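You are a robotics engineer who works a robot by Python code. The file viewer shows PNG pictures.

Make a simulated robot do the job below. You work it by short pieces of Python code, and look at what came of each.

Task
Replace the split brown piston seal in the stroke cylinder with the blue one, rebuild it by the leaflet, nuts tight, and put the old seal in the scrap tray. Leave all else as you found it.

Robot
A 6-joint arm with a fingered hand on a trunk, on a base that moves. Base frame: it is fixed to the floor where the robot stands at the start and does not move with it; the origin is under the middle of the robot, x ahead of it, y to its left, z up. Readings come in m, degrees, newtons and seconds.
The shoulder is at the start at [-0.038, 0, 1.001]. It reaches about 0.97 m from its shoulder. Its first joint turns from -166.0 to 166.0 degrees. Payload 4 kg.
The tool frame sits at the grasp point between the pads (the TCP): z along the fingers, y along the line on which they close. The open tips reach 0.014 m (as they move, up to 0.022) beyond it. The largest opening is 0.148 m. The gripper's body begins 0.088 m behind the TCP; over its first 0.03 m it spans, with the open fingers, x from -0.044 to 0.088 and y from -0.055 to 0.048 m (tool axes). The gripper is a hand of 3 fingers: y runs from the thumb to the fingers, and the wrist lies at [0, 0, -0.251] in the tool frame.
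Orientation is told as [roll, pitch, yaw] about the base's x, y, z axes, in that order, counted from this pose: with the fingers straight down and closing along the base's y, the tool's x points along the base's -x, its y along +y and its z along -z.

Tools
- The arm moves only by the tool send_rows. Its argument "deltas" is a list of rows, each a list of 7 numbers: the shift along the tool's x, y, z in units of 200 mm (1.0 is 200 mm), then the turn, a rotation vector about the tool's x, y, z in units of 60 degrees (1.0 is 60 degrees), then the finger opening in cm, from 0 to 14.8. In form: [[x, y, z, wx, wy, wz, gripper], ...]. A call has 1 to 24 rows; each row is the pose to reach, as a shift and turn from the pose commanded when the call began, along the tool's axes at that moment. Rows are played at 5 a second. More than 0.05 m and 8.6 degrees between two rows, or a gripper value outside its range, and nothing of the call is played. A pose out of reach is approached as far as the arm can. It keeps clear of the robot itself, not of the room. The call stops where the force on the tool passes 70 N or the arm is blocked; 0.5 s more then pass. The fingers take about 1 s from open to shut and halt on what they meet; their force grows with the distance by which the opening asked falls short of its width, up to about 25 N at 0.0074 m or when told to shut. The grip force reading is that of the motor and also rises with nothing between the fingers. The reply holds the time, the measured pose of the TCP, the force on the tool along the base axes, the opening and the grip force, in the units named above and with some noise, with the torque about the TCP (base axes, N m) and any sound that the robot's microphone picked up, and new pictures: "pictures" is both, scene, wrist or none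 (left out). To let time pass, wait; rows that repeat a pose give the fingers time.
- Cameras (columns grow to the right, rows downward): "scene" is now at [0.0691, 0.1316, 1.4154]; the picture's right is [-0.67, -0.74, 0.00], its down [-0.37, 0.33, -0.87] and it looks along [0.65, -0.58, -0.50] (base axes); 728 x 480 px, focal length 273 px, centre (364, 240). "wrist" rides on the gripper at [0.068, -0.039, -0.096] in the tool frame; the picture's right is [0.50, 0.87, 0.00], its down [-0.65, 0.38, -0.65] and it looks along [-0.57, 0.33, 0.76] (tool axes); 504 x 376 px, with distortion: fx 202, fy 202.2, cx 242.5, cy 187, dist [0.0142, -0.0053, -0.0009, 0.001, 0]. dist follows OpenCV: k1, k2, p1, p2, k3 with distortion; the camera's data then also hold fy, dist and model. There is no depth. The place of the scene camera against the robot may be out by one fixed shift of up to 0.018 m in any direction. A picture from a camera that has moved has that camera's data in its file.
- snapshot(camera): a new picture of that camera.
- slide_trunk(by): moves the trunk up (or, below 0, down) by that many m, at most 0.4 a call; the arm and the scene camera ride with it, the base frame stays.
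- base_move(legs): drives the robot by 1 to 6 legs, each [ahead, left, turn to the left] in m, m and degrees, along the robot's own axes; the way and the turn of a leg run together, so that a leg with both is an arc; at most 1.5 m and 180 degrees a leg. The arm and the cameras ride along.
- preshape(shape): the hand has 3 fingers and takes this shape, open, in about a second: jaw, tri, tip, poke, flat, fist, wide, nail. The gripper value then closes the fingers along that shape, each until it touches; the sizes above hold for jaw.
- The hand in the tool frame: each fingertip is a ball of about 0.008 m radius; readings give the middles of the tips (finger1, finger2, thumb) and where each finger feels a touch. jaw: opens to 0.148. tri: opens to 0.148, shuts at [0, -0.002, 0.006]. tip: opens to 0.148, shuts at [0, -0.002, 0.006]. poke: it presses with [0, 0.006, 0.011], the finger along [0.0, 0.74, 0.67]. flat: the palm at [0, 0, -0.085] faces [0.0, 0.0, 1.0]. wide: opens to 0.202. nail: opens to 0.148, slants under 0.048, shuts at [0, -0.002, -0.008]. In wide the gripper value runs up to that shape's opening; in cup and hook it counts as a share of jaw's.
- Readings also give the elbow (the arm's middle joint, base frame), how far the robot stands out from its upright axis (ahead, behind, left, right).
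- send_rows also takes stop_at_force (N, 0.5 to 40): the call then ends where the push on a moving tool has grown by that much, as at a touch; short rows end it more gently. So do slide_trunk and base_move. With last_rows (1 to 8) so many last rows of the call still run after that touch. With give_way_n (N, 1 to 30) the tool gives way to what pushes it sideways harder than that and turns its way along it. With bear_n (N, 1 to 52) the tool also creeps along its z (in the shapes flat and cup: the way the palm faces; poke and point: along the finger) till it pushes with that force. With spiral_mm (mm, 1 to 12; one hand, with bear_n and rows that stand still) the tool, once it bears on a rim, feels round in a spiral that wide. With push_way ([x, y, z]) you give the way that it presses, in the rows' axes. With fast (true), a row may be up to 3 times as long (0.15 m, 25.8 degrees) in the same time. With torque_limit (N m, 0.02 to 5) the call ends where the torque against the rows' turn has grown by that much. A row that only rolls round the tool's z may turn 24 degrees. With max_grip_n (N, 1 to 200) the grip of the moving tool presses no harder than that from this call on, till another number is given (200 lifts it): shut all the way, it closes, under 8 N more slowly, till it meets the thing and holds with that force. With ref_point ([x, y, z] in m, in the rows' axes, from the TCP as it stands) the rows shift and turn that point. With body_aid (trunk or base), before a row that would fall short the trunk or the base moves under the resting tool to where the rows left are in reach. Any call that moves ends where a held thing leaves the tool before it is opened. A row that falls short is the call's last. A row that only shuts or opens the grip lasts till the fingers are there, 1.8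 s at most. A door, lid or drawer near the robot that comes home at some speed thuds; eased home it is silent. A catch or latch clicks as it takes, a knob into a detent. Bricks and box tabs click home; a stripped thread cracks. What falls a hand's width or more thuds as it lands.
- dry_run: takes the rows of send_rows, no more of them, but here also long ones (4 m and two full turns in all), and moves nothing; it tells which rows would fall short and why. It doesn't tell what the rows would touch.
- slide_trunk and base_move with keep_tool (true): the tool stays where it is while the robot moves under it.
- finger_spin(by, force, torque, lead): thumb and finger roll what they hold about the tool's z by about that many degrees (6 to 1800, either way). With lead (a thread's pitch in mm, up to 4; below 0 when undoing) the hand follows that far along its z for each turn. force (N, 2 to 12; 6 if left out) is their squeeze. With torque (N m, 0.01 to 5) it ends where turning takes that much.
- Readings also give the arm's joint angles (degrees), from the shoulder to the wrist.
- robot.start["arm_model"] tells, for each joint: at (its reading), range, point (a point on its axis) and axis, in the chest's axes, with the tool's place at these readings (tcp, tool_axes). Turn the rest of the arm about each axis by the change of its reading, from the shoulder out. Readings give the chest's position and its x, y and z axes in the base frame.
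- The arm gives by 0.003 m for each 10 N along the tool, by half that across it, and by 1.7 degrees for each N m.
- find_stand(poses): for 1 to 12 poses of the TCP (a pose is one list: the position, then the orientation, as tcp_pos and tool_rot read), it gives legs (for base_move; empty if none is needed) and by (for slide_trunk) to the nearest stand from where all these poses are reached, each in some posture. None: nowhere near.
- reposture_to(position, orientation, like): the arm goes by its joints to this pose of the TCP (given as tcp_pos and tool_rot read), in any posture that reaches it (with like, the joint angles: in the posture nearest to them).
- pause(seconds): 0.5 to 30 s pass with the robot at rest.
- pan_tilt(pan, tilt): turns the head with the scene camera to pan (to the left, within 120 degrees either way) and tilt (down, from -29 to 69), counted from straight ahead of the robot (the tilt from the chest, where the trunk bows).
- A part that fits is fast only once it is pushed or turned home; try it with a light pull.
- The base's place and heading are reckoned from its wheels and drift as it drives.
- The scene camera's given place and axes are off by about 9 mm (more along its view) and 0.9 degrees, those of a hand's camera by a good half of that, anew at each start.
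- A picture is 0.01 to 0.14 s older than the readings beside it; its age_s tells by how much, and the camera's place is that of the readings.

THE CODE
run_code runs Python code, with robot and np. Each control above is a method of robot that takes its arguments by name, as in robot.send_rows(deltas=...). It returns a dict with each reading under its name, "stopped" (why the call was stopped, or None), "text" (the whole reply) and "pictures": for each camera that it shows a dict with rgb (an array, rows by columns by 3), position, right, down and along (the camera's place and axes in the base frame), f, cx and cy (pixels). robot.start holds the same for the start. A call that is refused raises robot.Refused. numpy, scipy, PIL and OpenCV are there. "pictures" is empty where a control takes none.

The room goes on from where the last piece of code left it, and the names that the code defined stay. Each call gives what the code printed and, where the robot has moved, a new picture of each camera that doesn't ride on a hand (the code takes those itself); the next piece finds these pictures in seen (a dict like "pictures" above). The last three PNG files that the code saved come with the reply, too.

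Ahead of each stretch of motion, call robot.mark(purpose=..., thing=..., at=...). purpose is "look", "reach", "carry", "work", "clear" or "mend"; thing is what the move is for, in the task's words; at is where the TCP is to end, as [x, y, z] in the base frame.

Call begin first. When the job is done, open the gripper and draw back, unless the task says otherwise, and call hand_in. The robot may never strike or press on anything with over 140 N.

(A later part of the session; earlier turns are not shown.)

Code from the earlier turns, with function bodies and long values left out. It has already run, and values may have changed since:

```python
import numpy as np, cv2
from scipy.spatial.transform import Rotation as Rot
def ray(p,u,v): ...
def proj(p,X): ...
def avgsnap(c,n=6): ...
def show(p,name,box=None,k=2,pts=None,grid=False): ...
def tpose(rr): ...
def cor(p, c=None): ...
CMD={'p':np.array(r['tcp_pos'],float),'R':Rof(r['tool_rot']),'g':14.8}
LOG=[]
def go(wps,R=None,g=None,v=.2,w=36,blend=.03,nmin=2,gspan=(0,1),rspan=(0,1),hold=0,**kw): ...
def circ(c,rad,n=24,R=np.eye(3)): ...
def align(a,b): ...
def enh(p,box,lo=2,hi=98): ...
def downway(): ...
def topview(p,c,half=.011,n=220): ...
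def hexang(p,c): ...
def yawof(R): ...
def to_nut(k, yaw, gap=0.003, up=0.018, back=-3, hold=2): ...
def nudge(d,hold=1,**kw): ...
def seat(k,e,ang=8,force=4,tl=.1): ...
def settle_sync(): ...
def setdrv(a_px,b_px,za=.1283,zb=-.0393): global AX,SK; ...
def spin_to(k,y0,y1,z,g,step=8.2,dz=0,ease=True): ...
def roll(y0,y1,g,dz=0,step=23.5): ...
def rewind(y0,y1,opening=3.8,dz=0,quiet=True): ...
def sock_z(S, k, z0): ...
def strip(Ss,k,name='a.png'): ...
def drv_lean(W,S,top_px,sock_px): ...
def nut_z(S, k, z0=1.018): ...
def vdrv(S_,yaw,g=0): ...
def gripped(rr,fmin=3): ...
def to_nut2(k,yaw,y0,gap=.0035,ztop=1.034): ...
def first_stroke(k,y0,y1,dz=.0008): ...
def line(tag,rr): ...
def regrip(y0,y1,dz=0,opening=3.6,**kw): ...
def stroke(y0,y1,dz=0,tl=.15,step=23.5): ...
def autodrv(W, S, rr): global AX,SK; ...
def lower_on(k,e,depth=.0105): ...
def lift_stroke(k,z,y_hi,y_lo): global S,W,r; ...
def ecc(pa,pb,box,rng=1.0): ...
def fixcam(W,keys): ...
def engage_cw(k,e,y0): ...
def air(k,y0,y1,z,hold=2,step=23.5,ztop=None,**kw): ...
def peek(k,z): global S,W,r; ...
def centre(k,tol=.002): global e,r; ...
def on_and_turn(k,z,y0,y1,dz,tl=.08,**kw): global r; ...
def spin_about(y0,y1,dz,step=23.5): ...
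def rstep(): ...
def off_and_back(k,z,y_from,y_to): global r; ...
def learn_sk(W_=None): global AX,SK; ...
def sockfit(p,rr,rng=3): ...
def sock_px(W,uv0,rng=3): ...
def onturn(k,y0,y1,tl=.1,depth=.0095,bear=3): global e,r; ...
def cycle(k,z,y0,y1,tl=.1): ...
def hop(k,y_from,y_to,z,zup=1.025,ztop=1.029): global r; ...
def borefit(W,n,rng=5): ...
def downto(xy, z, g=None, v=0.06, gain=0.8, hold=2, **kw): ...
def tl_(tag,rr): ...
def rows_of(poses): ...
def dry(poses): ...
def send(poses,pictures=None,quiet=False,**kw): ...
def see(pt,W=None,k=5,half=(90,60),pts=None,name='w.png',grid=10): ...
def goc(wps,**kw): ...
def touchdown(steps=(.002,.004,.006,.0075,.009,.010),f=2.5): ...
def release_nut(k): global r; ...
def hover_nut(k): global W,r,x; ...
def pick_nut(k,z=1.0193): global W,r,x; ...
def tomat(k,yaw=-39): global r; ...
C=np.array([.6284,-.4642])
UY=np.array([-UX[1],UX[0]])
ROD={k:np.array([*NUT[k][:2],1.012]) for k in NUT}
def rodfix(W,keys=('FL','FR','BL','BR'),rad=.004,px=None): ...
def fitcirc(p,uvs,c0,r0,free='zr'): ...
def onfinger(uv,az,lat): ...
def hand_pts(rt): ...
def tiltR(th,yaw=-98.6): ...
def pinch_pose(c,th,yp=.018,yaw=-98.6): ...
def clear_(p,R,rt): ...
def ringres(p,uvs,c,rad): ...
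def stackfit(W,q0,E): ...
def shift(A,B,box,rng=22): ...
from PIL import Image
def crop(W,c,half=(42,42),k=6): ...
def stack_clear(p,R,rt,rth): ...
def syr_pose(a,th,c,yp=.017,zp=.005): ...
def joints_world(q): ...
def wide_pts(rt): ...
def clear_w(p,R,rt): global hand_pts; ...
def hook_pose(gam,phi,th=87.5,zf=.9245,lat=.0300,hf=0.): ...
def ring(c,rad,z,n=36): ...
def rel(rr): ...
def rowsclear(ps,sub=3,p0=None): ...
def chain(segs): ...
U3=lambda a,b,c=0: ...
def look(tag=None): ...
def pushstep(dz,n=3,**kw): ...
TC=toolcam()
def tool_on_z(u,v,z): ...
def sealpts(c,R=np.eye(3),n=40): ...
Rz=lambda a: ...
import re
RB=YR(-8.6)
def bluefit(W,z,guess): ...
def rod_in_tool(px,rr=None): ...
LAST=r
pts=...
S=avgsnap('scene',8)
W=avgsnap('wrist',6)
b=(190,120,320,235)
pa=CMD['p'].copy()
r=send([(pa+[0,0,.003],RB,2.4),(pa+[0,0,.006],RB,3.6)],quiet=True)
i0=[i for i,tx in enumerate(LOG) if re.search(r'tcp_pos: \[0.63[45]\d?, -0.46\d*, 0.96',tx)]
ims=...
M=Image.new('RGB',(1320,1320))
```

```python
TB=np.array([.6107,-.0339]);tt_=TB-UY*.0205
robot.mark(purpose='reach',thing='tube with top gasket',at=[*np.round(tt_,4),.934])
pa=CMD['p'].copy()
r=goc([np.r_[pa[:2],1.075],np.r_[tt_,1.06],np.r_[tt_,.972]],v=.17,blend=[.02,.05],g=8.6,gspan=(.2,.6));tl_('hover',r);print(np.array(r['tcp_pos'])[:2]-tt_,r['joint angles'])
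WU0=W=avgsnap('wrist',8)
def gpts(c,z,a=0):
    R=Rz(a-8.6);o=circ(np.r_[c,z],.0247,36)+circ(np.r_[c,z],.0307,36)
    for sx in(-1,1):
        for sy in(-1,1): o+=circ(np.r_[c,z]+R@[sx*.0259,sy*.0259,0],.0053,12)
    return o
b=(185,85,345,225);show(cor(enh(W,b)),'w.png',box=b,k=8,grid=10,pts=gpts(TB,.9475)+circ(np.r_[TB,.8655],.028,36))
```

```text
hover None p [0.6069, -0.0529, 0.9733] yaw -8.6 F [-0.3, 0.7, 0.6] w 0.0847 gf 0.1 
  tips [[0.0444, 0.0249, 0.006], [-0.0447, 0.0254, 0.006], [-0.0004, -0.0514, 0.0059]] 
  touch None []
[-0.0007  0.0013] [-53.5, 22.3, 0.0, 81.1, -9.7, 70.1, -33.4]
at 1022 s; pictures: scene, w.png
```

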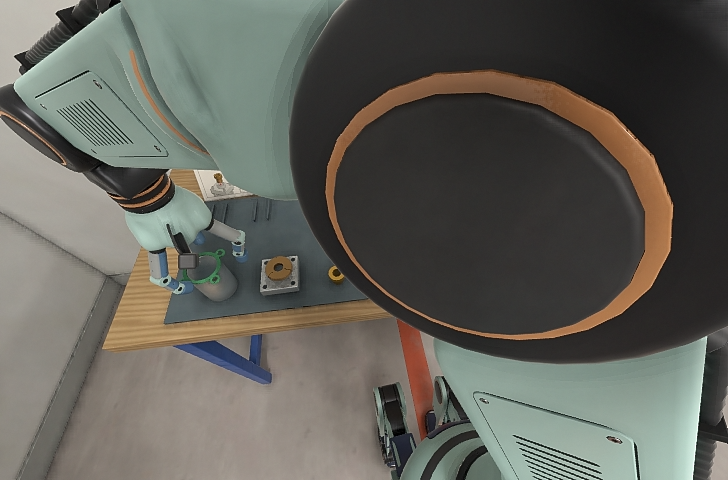

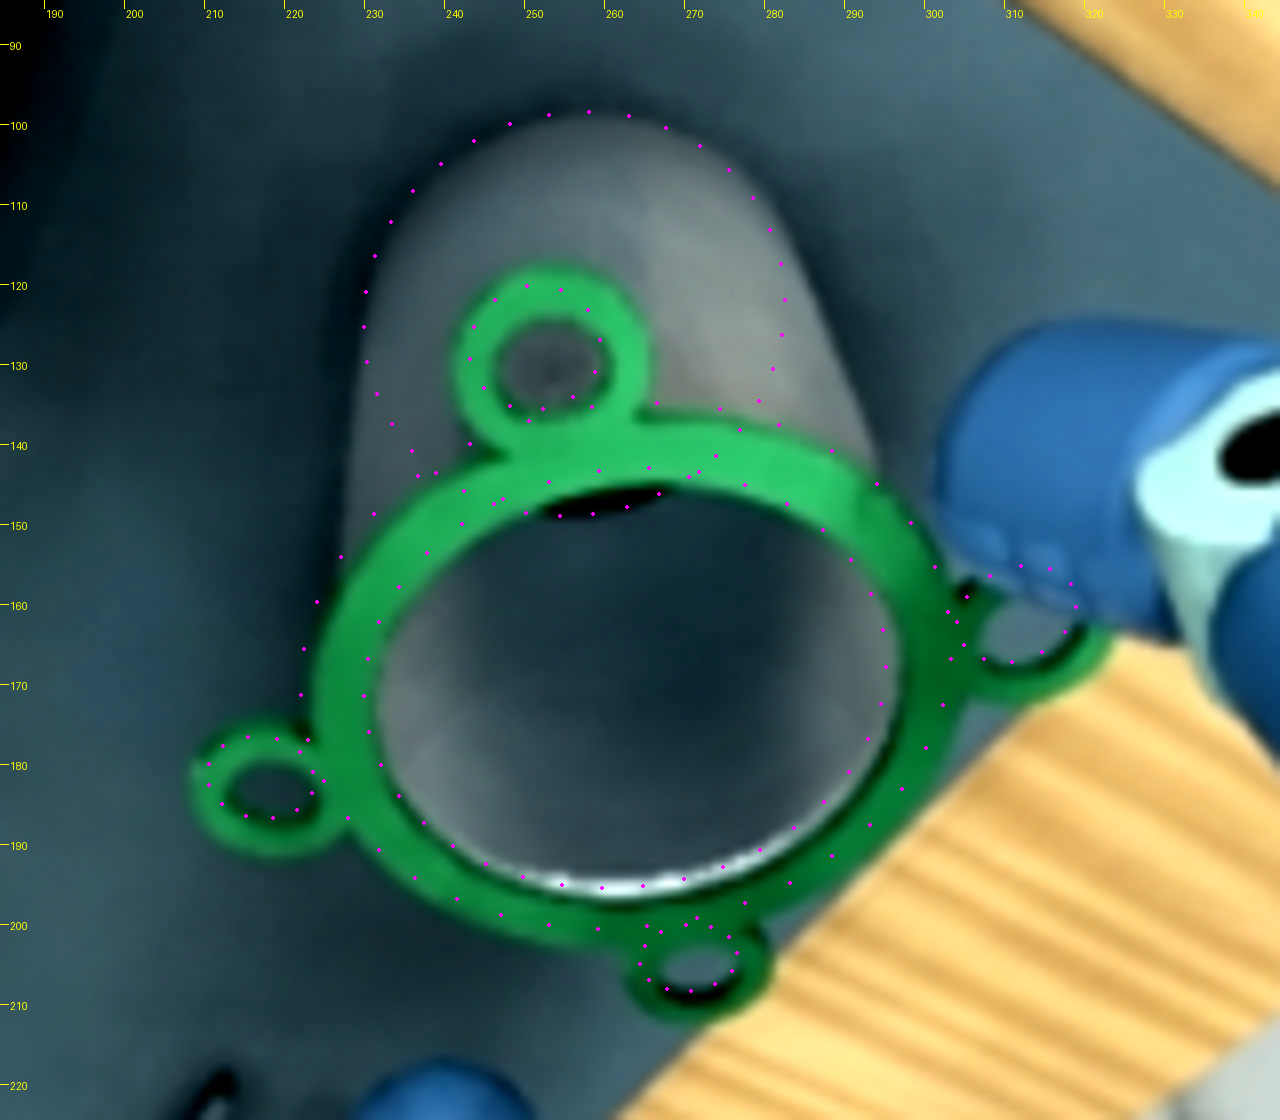

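```python
from scipy.optimize import minimize
from scipy import ndimage as ni
def gasket_fit(W,x0,free=(0,1,2,3),verbose=True):
    # pose of the gasket's top face in the tool frame: x,y,z,yaw,rx,ry
    im=W['rgb'].astype(float);G=ni.gaussian_filter((im[...,1]-im[...,0]*.6-im[...,2]*.4),.5);G=np.clip(G/np.percentile(G[G>15],60),0,1)
    ins=[];out=[];e=.0008
    ears=[np.array([sx*.0259,sy*.0259]) for sx in(-1,1) for sy in(-1,1)]
    for a in np.linspace(0,2*np.pi,120,endpoint=False):
        u=np.array([np.cos(a),np.sin(a)]);ins.append(u*(.0247+e));out.append(u*(.0247-e))
        if min(np.linalg.norm(u*.0307-c) for c in ears)>.0105: ins.append(u*(.0307-e));out.append(u*(.0307+e))
    for c in ears:
        for a in np.linspace(0,2*np.pi,30,endpoint=False):
            u=np.array([np.cos(a),np.sin(a)]);ins.append(c+u*(.0053+e));out.append(c+u*(.0053-e))
            if np.linalg.norm(c+u*.0085)>.033: ins.append(c+u*(.0085-e));out.append(c+u*(.0085+e))
    P=np.c_[np.r_[ins,out],np.zeros(2*len(ins))];n=len(ins)
    def pts(x): return Rot.from_euler('zxy',x[3:],degrees=True).apply(P)+np.array(x[:3])*1e-3
    def f(y):
        x=np.array(x0,float);x[list(free)]=y;uv=proj(TC,pts(x));s=ni.map_coordinates(G,[uv[:,1],uv[:,0]],order=1);return -(s[:n]-s[n:]).mean()
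    best_=None
    for k in range(6):
        y0=np.array(x0,float)[list(free)]+np.random.RandomState(k).randn(len(free))*(1.0 if k else 0)
        o=minimize(f,y0,method='Nelder-Mead',options=dict(initial_simplex=np.r_[[y0],y0+np.eye(len(free))*1.2],xatol=.02,fatol=1e-5))
        if best_ is None or o.fun<best_.fun: best_=o
    x=np.array(x0,float);x[list(free)]=best_.x
    if verbose: print('gasket',np.round(x,2),round(-best_.fun,3))
    Q=pts(x);return x,(Q[:n]+Q[n:])/2
x,Q=gasket_fit(WU0,[0,19,25,0,0,0])
def showT(W,box,k,pts,name='w.png'):
    q=dict(TC);q['rgb']=enh(W,box)['rgb'];show(q,name,box=box,k=k,pts=pts,grid=10)
showT(WU0,b,8,Q[::3]);print(np.round(tool_on_z(257.5,98.3,.9733-.8655),4))
```

```text
gasket [ 0.51 21.42 23.36  0.4   0.    0.  ] 0.262
[0.0253 0.006  0.1078]
at 1022 s; pictures: w.png
```

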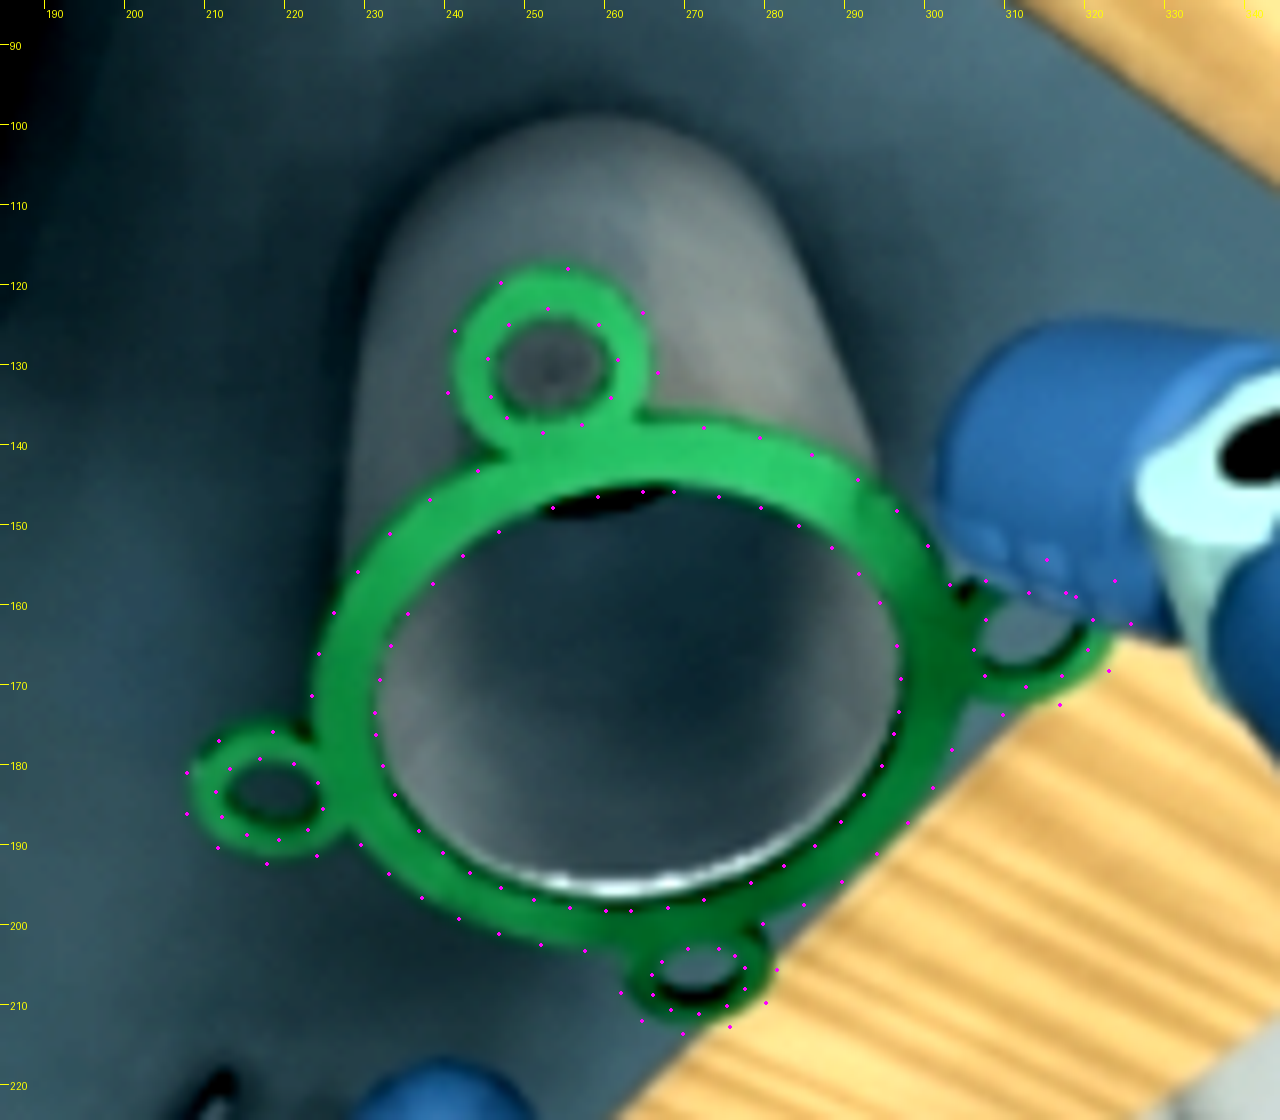

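```python
pa=CMD['p']+RB@np.array([.0005,.0004,0])
r=go([np.r_[pa[:2],.935]],g=8.2,v=.06,quiet=True);tl_('down',r)
WU1=avgsnap('wrist',4);x,Q=gasket_fit(WU1,[0,20.5,-14,0,0,0])
assert abs(x[0])<2.2 and abs(x[1]-20.3)<2.5
r=send([(CMD['p'],RB,g) for g in (7.4,6.6,5.8,5.0,5.0)],quiet=True,max_grip_n=7);tl_('pinch',r)
WU2=avgsnap('wrist',6);x,Q=gasket_fit(WU2,x);PU=np.array(r['tcp_pos'])
robot.mark(purpose='carry',thing='tube with top gasket',at=[*np.round(C-UY*.02,4),.969])
pa=CMD['p'].copy()
r=send([(pa+[0,0,z],RB,5.0) for z in (.002,.005,.009,.013,.014)],quiet=True);tl_('lift',r)
WU3=avgsnap('wrist',6);x,Q=gasket_fit(WU3,x,free=range(6));b=(170,100,370,260)
showT(WU3,b,7,list(Q[::3])+circ(np.r_[x[:2]*1e-3,PU[2]-.8655],.028,36))
```

```text
down None p [0.6076, -0.0541, 0.9373] yaw -8.6 F [0.3, 0.2, 0.0] w 0.0832 gf 0.0 
  tips [[0.0431, 0.0244, 0.0064], [-0.0432, 0.0256, 0.0055], [-0.0001, -0.0487, 0.0062]] 
  touch None []
gasket [  0.28  21.34 -12.64   0.6    0.     0.  ] 0.36
pinch None p [0.6075, -0.054, 0.9374] yaw -8.6 F [-0.03, 0.31, -0.31] w 0.0587 gf 6.6 
  tips [[0.034, 0.0155, 0.0054], [-0.035, 0.0177, 0.0059], [-0.0001, -0.0331, 0.0054]] 
  touch [[0.0292, 0.0172, 0.0067], [-0.0297, 0.0176, 0.0061], None] []
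gasket [  0.38  17.82 -12.49   0.57   0.     0.  ] 0.37
lift None p [0.6076, -0.0531, 0.9495] yaw -8.6 F [-0.3, -0.3, -1.9] w 0.0587 gf 6.7 
  tips [[0.034, 0.0155, 0.0054], [-0.035, 0.0177, 0.0059], [-0.0001, -0.0331, 0.0054]] 
  touch [[0.0287, 0.0163, 0.0054], [-0.0298, 0.0173, 0.0062], None] []
gasket [  0.46  18.   -12.56   0.33   1.65   0.78] 0.364
at 1034 s; pictures: scene, w.png
```

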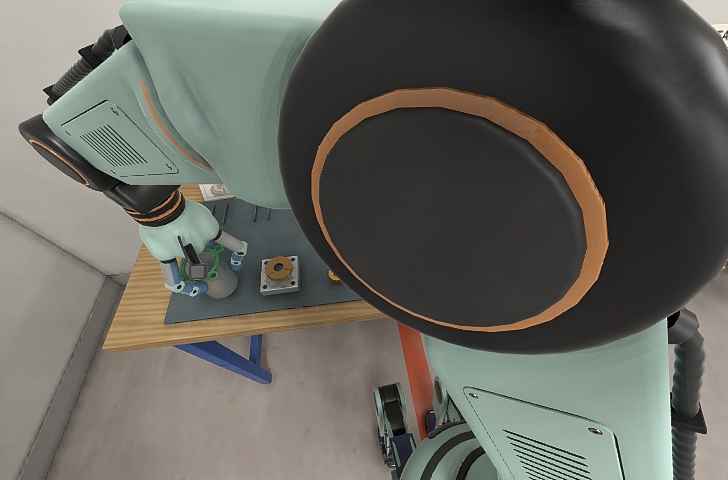

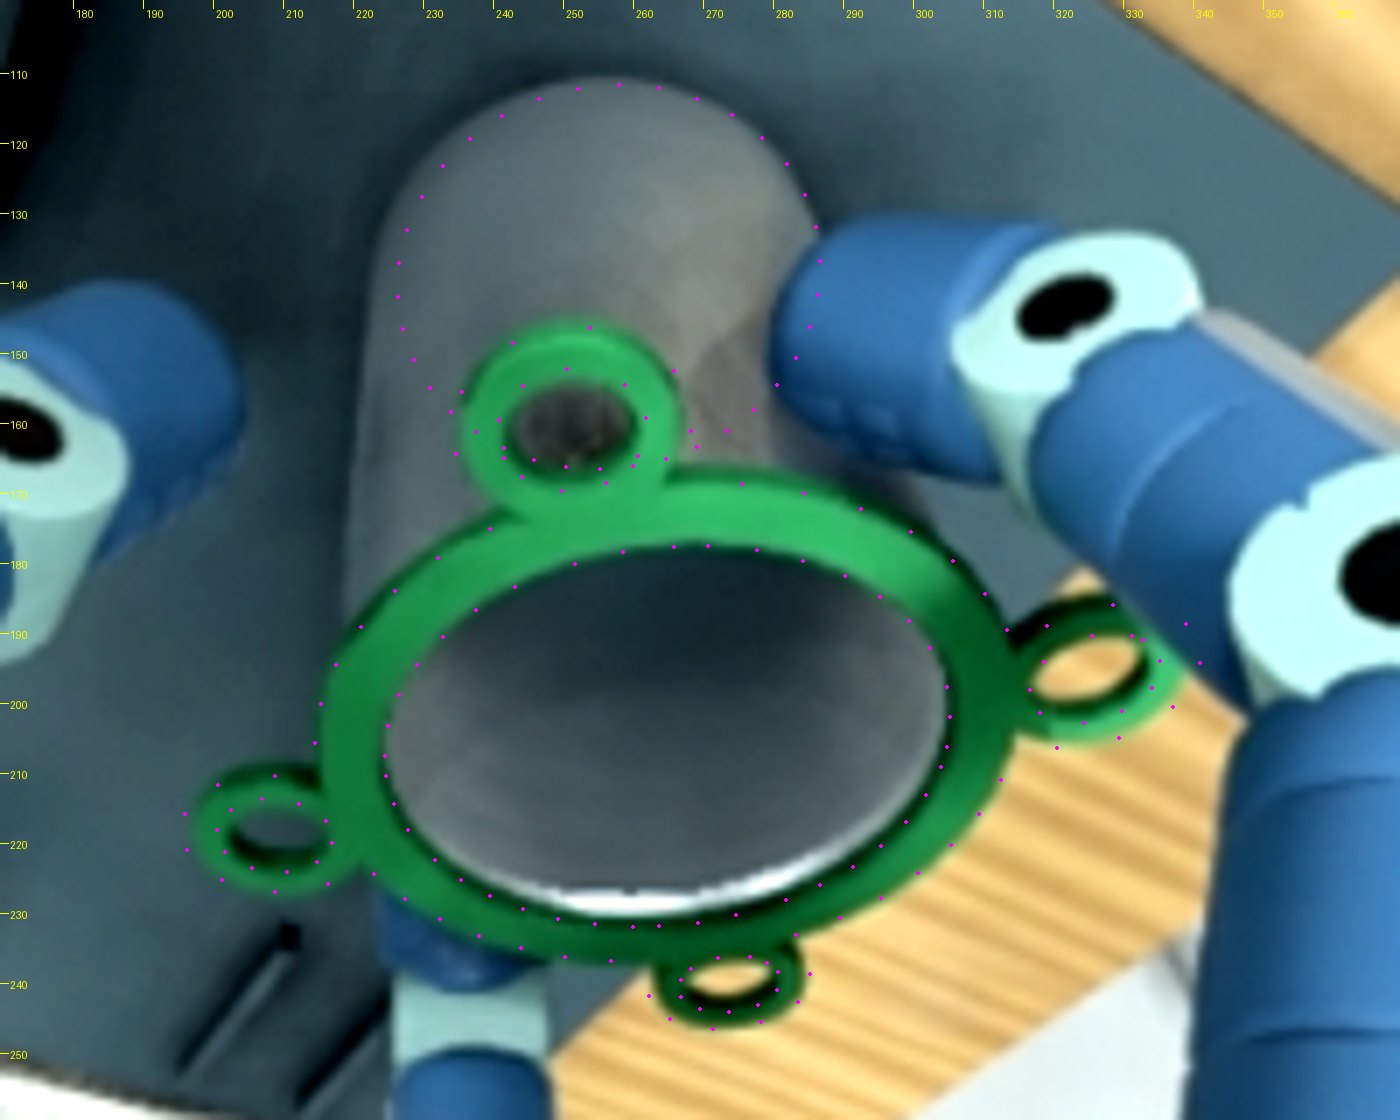

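```python
def bottom_fit(W,z,x0,rad=.028):
    im=W['rgb'].astype(float);G=ni.gaussian_filter(im[...,0]*1.0-im[...,2]*.45,.6);A=np.radians(np.linspace(-30-65,-30+65,40));U=np.c_[np.cos(A),np.sin(A),0*A]
    def f(y):
        c=np.r_[y*1e-3,z];a=proj(TC,c+U*(rad-.001));b_=proj(TC,c+U*(rad+.001));return -(ni.map_coordinates(G,[a[:,1],a[:,0]],order=1)-ni.map_coordinates(G,[b_[:,1],b_[:,0]],order=1)).mean()
    g=[(f(np.array([x0[0]+i,x0[1]+j])),x0[0]+i,x0[1]+j) for i in np.arange(-4,4.1,.25) for j in np.arange(-4,4.1,.25)];g.sort();print('bottom',np.round(g[0],2));return np.array(g[0][1:])
zb=PU[2]-.8655
b1=bottom_fit(WU1,zb,[0,20]);b3=bottom_fit(WU3,zb,[0,18])
x1,_=gasket_fit(WU1,[0,21,-12.6,0,0,0]);x3,_=gasket_fit(WU3,[0,18,-12.6,0,0,0])
print('lean (bottom - top, mm)',(b3-x3[:2])-(b1-x1[:2]))
```

```text
bottom [-8.44  0.25 22.  ]
bottom [-12.18   0.5   16.25]
gasket [  0.27  21.34 -12.64   0.6    0.     0.  ] 0.36
gasket [  0.    18.32 -11.61   0.27   0.     0.  ] 0.355
lean (bottom - top, mm) [ 0.5215 -2.733 ]
at 1034 s; pictures: none, as the robot has not moved
```

```python
axU=np.array([.3,-2.4,84.]);axU/=np.linalg.norm(axU);RU=align(RB@axU,np.array([0,0,-1.]))@RB
topU=np.array([.0003,.0180,-.0123])
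def tubeTCP(c,ztop,R=None): return np.r_[c,ztop]-(RU if R is None else R)@topU
pa=CMD['p'].copy();P_=tubeTCP(C,1.13)
print(P_)
r=goc([np.r_[pa[:2],1.10],np.r_[P_[:2],1.135]+U3(0,.06),np.r_[P_[:2],1.13],tubeTCP(C,1.100)],R=RU,v=.15,blend=[.08,.04,.015],rspan=(0,.5));tl_('over',r);print(np.array(r['tcp_pos'])-CMD['p'])
WU4=W=avgsnap('wrist',8);x,Q=gasket_fit(WU4,[0,18,-12.5,0,0,0],free=range(6))
t,_=tpose(r);toT=lambda X:[CMD['R'].T@(np.array(p)-t) for p in X]
b=(170,60,370,260);showT(WU4,b,6,list(Q[::4])+toT([[*ROD[k][:2],1.012] for k in ROD]+[[*ROD[k][:2],.9] for k in ROD]+circ(np.r_[C,1.1-.084],.028,36)))
S=avgsnap('scene',8);show(S,'s.png',box=(385,110,485,260),k=7)
```

```text
[ 0.6261 -0.4817  1.1172]
over None p [0.6247, -0.4814, 1.0865] yaw -8.6 F [1.0, 0.5, -2.3] w 0.0587 gf 7.1 
  tips [[0.034, 0.0155, 0.0054], [-0.035, 0.0177, 0.0059], [-0.0001, -0.0331, 0.0054]] 
  touch [[0.0297, 0.0156, 0.0057], [-0.0292, 0.0167, 0.0063], None] []
[-0.0014  0.0003 -0.0007]
gasket [  0.16  18.3  -12.11  -0.06   0.31   0.16] 0.378
at 1048 s; pictures: scene, w.png, s.png
```

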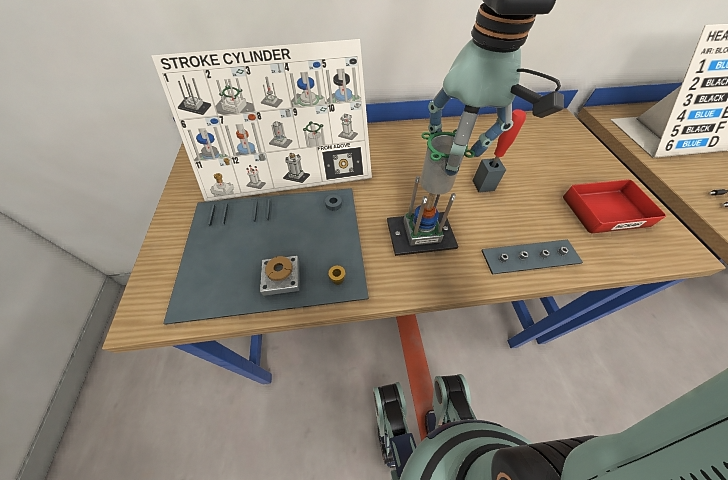

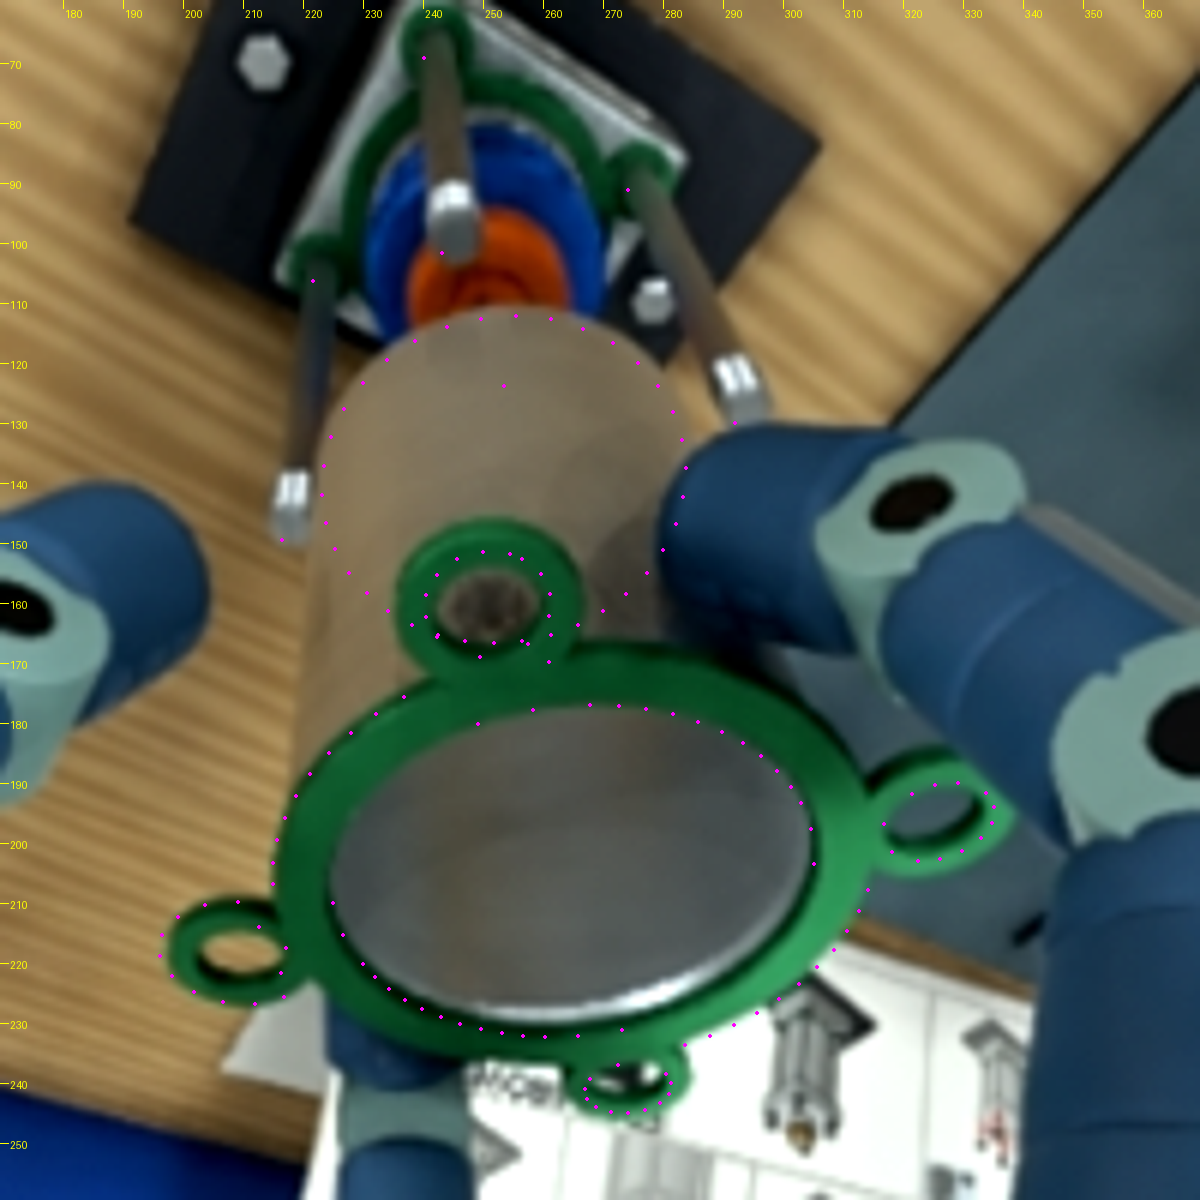

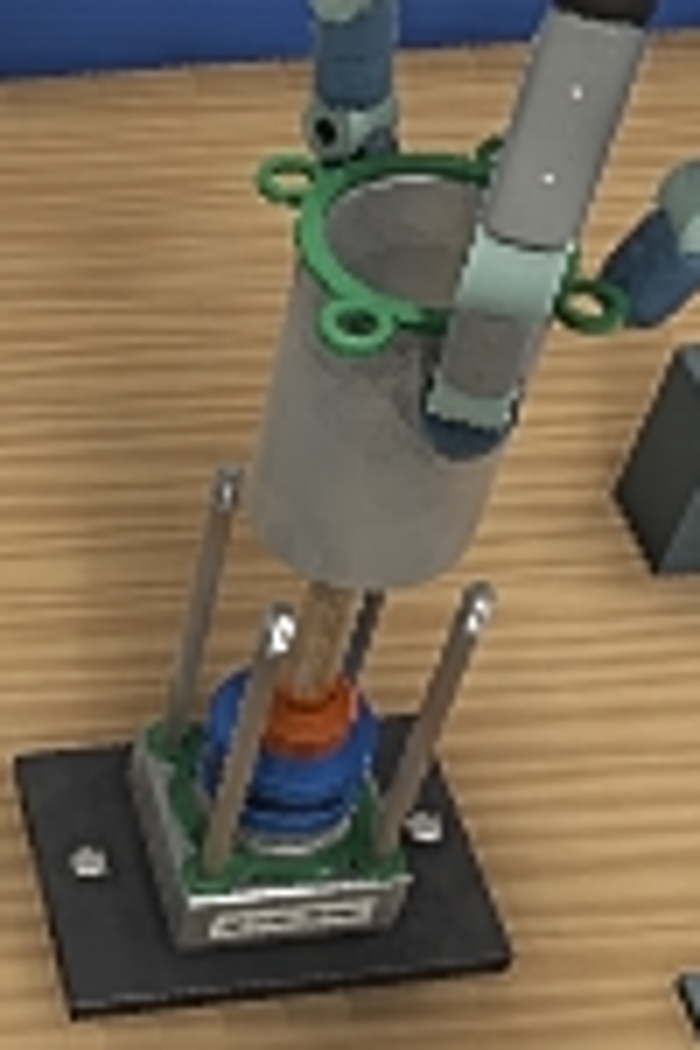

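```python
def cage_in_tool(px,ztop=1.012):
    # where the cage's axis lies against the tool, in base axes (from the TCP)
    t=np.array(LAST['tcp_pos']);R=CMD['R'];out=[]
    for k,(u,v) in px.items():
        o,d=ray(TC,u,v);o=R@o;d=R@d;X=o+d*((ztop-t[2])-o[2])/d[2];out.append(X[:2]-(ROD[k][:2]-C))
    print('cage',np.round(np.array(out)*1e3,1).tolist());return np.mean(out,0)
cg=cage_in_tool({'FR':(245.3,100),'BR':(218,147.5),'FL':(294,128)})
bb=bottom_fit(WU4,zb,[0,16]);bt=(CMD['R']@np.r_[bb*1e-3,zb])[:2];tp=(CMD['R']@(x[:3]*1e-3))[:2]
print('bottom-cage',np.round((bt-cg)*1e3,1),'top-cage',np.round((tp-cg)*1e3,1))
d=cg-(bt+tp)/2
r=go([CMD['p']+np.r_[d*.7,-.02],np.r_[CMD['p'][:2]+d*.7,tubeTCP(C,1.026)[2]]],v=.07,blend=.01,quiet=True);tl_('low',r)
WU5=W=avgsnap('wrist',8);x,Q=gasket_fit(WU5,[0,18,-12.5,0,0,0]);t,_=tpose(r)
b=(180,90,360,260);showT(WU5,b,7,toT([[*ROD[k][:2],1.012] for k in ROD]+[[*ROD[k][:2],.9] for k in ROD]+circ(np.r_[C,t[2]-zb],.028,36)))
S=avgsnap('scene',8);show(S,'s.png',box=(390,150,480,250),k=10)
```

```text
cage [[1.9, 18.4], [1.1, 17.9], [1.4, 17.9]]
bottom [-14.48   0.5   15.  ]
bottom-cage [ 0.9 -1.2] top-cage [ 1.  -0.3]
low None p [0.6246, -0.4795, 1.013] yaw -8.6 F [0.3, 0.9, -1.3] w 0.0587 gf 7.0 
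  tips [[0.034, 0.0155, 0.0054], [-0.035, 0.0177, 0.0059], [-0.0001, -0.0331, 0.0054]] 
  touch [[0.0294, 0.0156, 0.006], [-0.0283, 0.0172, 0.0056], None] []
gasket [  0.09  18.3  -11.9   -0.01   0.     0.  ] 0.384
at 1056 s; pictures: scene, w.png, s.png
```

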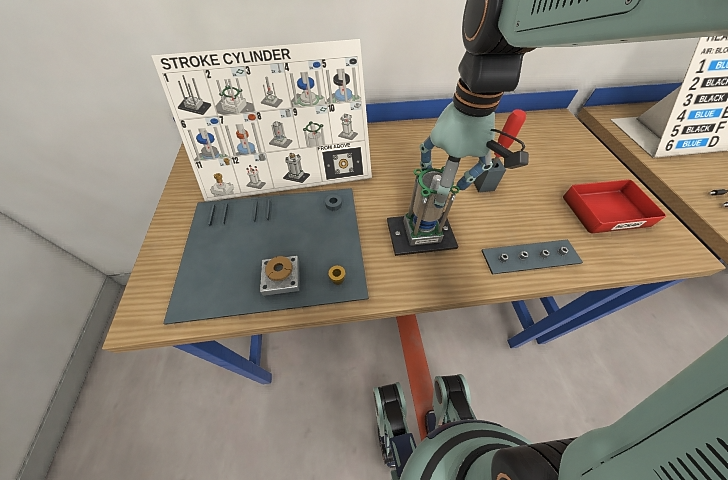

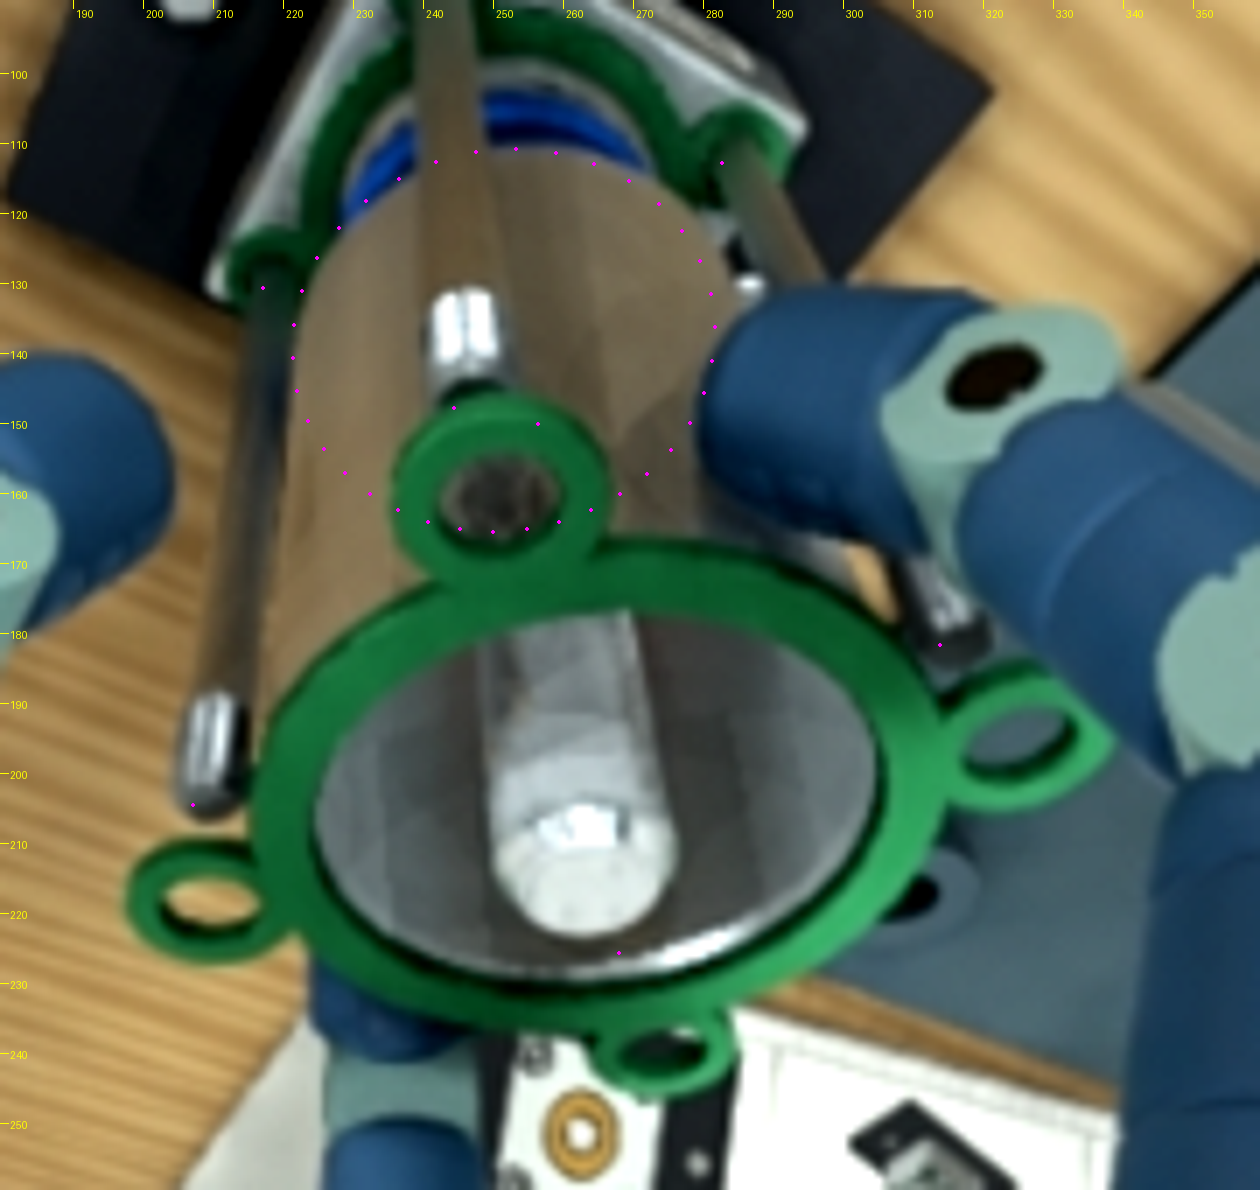

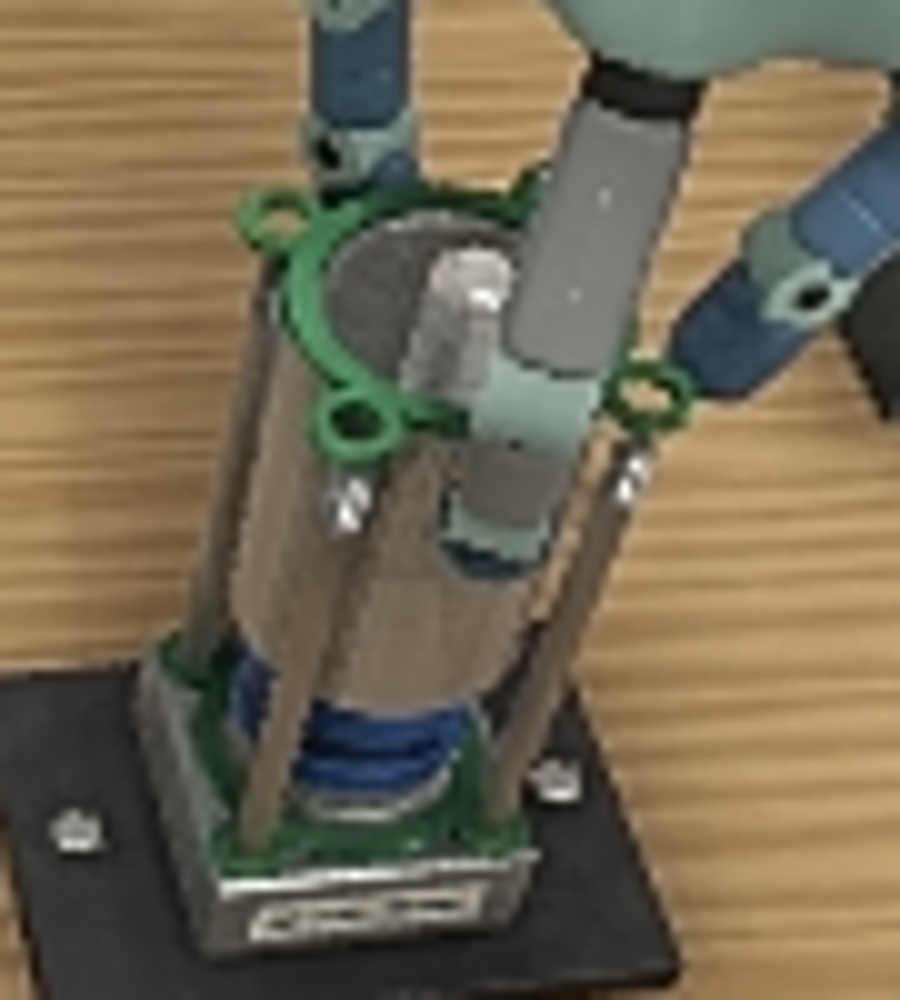

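```python
for zt in (1.011,1.012,1.013):
    cg=cage_in_tool({'BR':(209.4,202.6),'FL':(315.2,180.8),'FR':(246.6,146.8)},zt)
    bb=bottom_fit(WU5,zb,[0,16]);bt=(CMD['R']@np.r_[bb*1e-3,zb])[:2];tp=(CMD['R']@(x[:3]*1e-3))[:2]
    print(zt,'bottom-cage',np.round((bt-cg)*1e3,1),'top-cage',np.round((tp-cg)*1e3,1))
# the piston rod's top against the gasket
o,d=ray(TC,262.3,217.0);o=CMD['R']@o;d=CMD['R']@d;X=o+d*((1.032-t[2])-o[2])/d[2];print('rod top - cage',np.round((X[:2]-cg)*1e3,1))
```

```text
cage [[2.5, 16.5], [3.5, 16.6], [3.3, 16.5]]
bottom [-29.99   0.5   15.  ]
1.011 bottom-cage [-0.8  0.4] top-cage [-0.5  1.2]
cage [[1.4, 16.3], [2.9, 15.8], [2.8, 16.2]]
bottom [-29.99   0.5   15.  ]
1.012 bottom-cage [-0.   0.8] top-cage [0.2 1.7]
cage [[0.4, 16.1], [2.3, 15.0], [2.2, 16.0]]
bottom [-29.99   0.5   15.  ]
1.013 bottom-cage [0.7 1.2] top-cage [0.9 2.1]
rod top - cage [2.2 0.4]
at 1056 s; pictures: none, as the robot has not moved
```

```python
pa=CMD['p']+[.0002,-.0007,0]
r=send([(pa+[0,0,-z],CMD['R'],5.0) for z in (.001,.003,.005,.007,.009,.011,.013,.015,.017,.019)],quiet=True,stop_at_force=2.5);tl_('down',r)
WU6=W=avgsnap('wrist',6);x,Q=gasket_fit(WU6,[0,18,-12.5,0,0,0],free=range(6));t,_=tpose(r)
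showT(WU6,b,7,toT([[*ROD[k][:2],1.012] for k in ROD]+circ(np.r_[C,t[2]-zb],.028,36)))
S=avgsnap('scene',8);show(S,'s.png',box=(390,150,480,250),k=10)
```

```text
down None p [0.6257, -0.4812, 0.9948] yaw -8.6 F [-0.1, 0.4, -2.2] w 0.0587 gf 7.2 
  tips [[0.034, 0.0155, 0.0054], [-0.035, 0.0177, 0.0059], [-0.0001, -0.0331, 0.0054]] 
  touch [[0.0298, 0.0164, 0.0054], [-0.0296, 0.0169, 0.0055], None] []
gasket [  0.4   18.1  -12.12   0.21  -0.61  -0.26] 0.353
at 1066 s; pictures: scene, w.png, s.png
```

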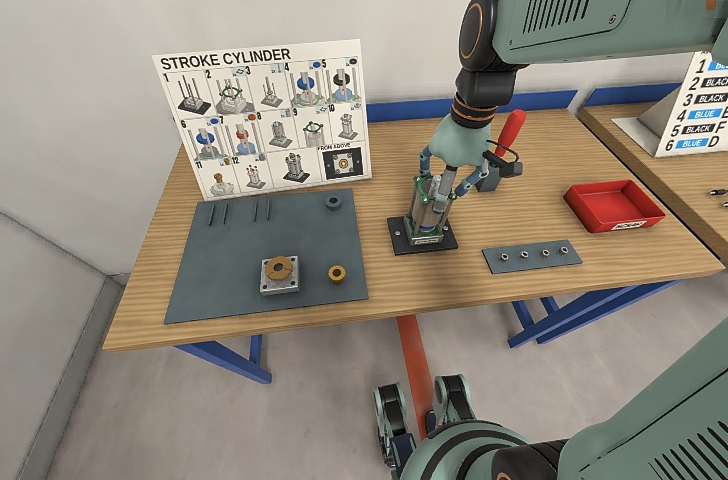

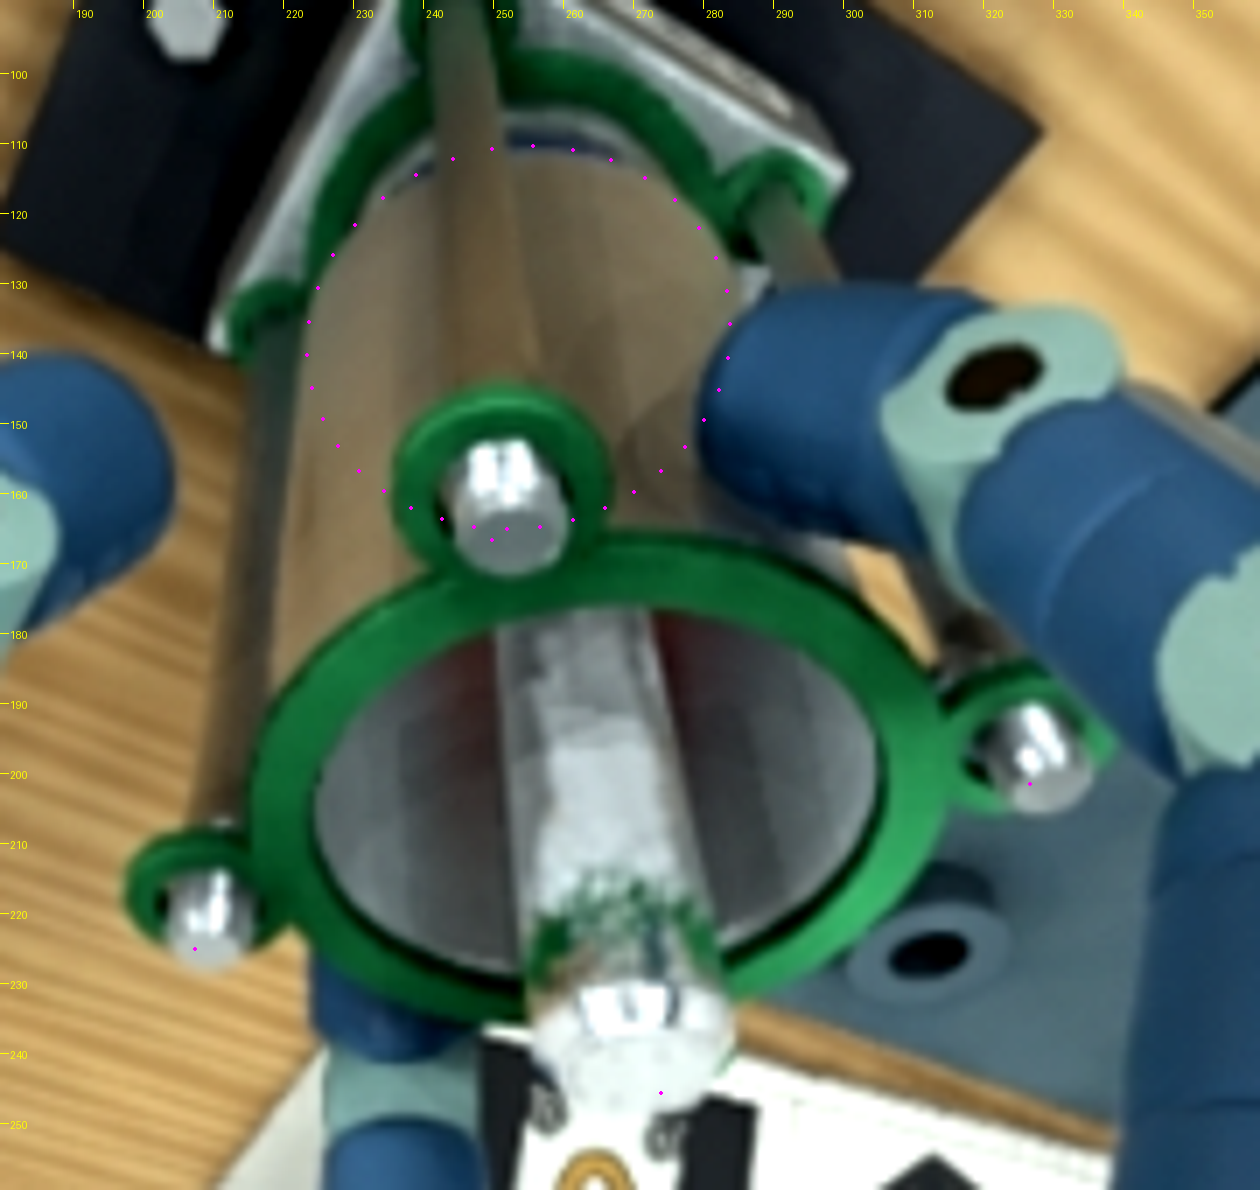

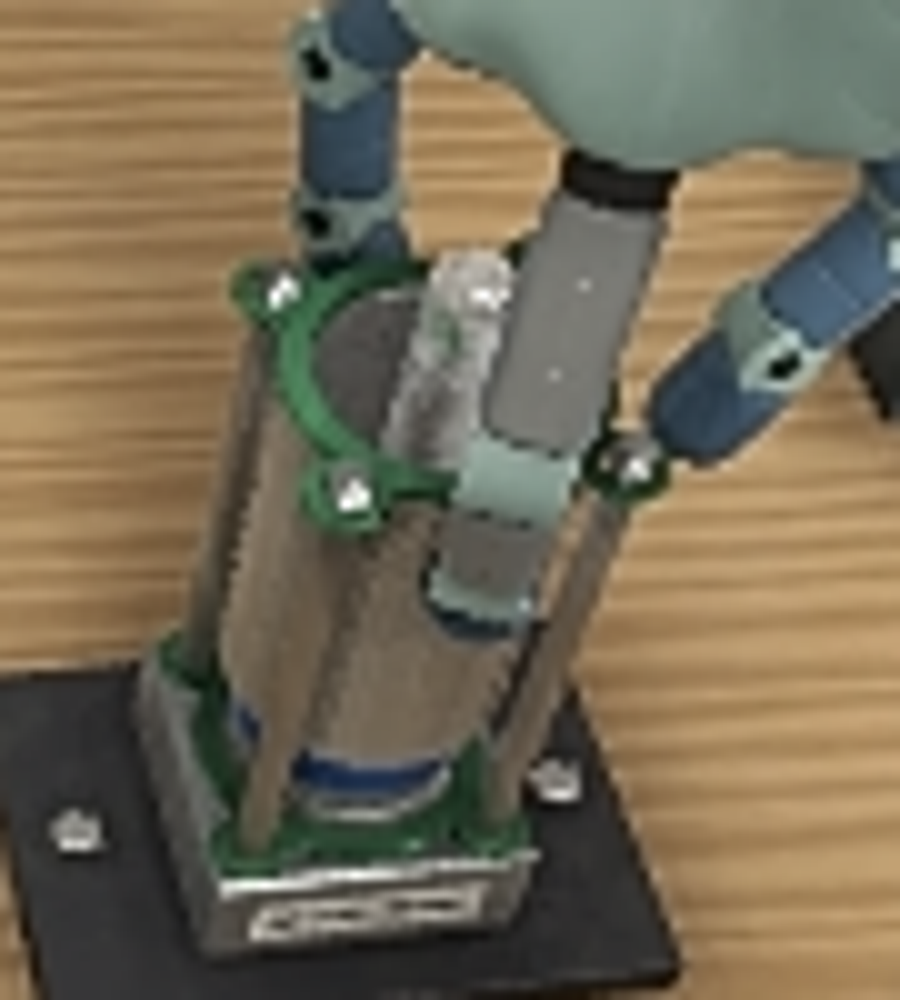

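```python
pa=CMD['p'].copy();n=12
r=send([(pa+[0,0,(.9665-pa[2])*i/n],CMD['R'],5.0) for i in range(1,n+1)],quiet=True,stop_at_force=4);tl_('seat',r);print(CMD['p'])
WU7=W=avgsnap('wrist',6);x,Q=gasket_fit(WU7,[0,18,-12.5,0,0,0],free=range(6));t,_=tpose(r)
showT(WU7,b,7,toT([[*ROD[k][:2],1.012] for k in ROD]+circ(np.r_[C,.900],.028,36)))
S=avgsnap('scene',8);show(S,'s.png',box=(390,150,480,250),k=10)
```

```text
seat None p [0.6259, -0.4812, 0.9676] yaw -8.5 F [0.5, 0.1, 2.6] w 0.0587 gf 7.2 
  tips [[0.0344, 0.0167, 0.0055], [-0.0355, 0.0168, 0.0049], [-0.0001, -0.0331, 0.0054]] 
  touch [[0.0291, 0.016, 0.0049], [-0.0291, 0.0169, 0.0042], None] []
[ 0.6256 -0.4819  0.9665]
gasket [  0.55  18.06 -12.76   0.13  -0.58  -0.49] 0.319
at 1075 s; pictures: scene, w.png, s.png
```

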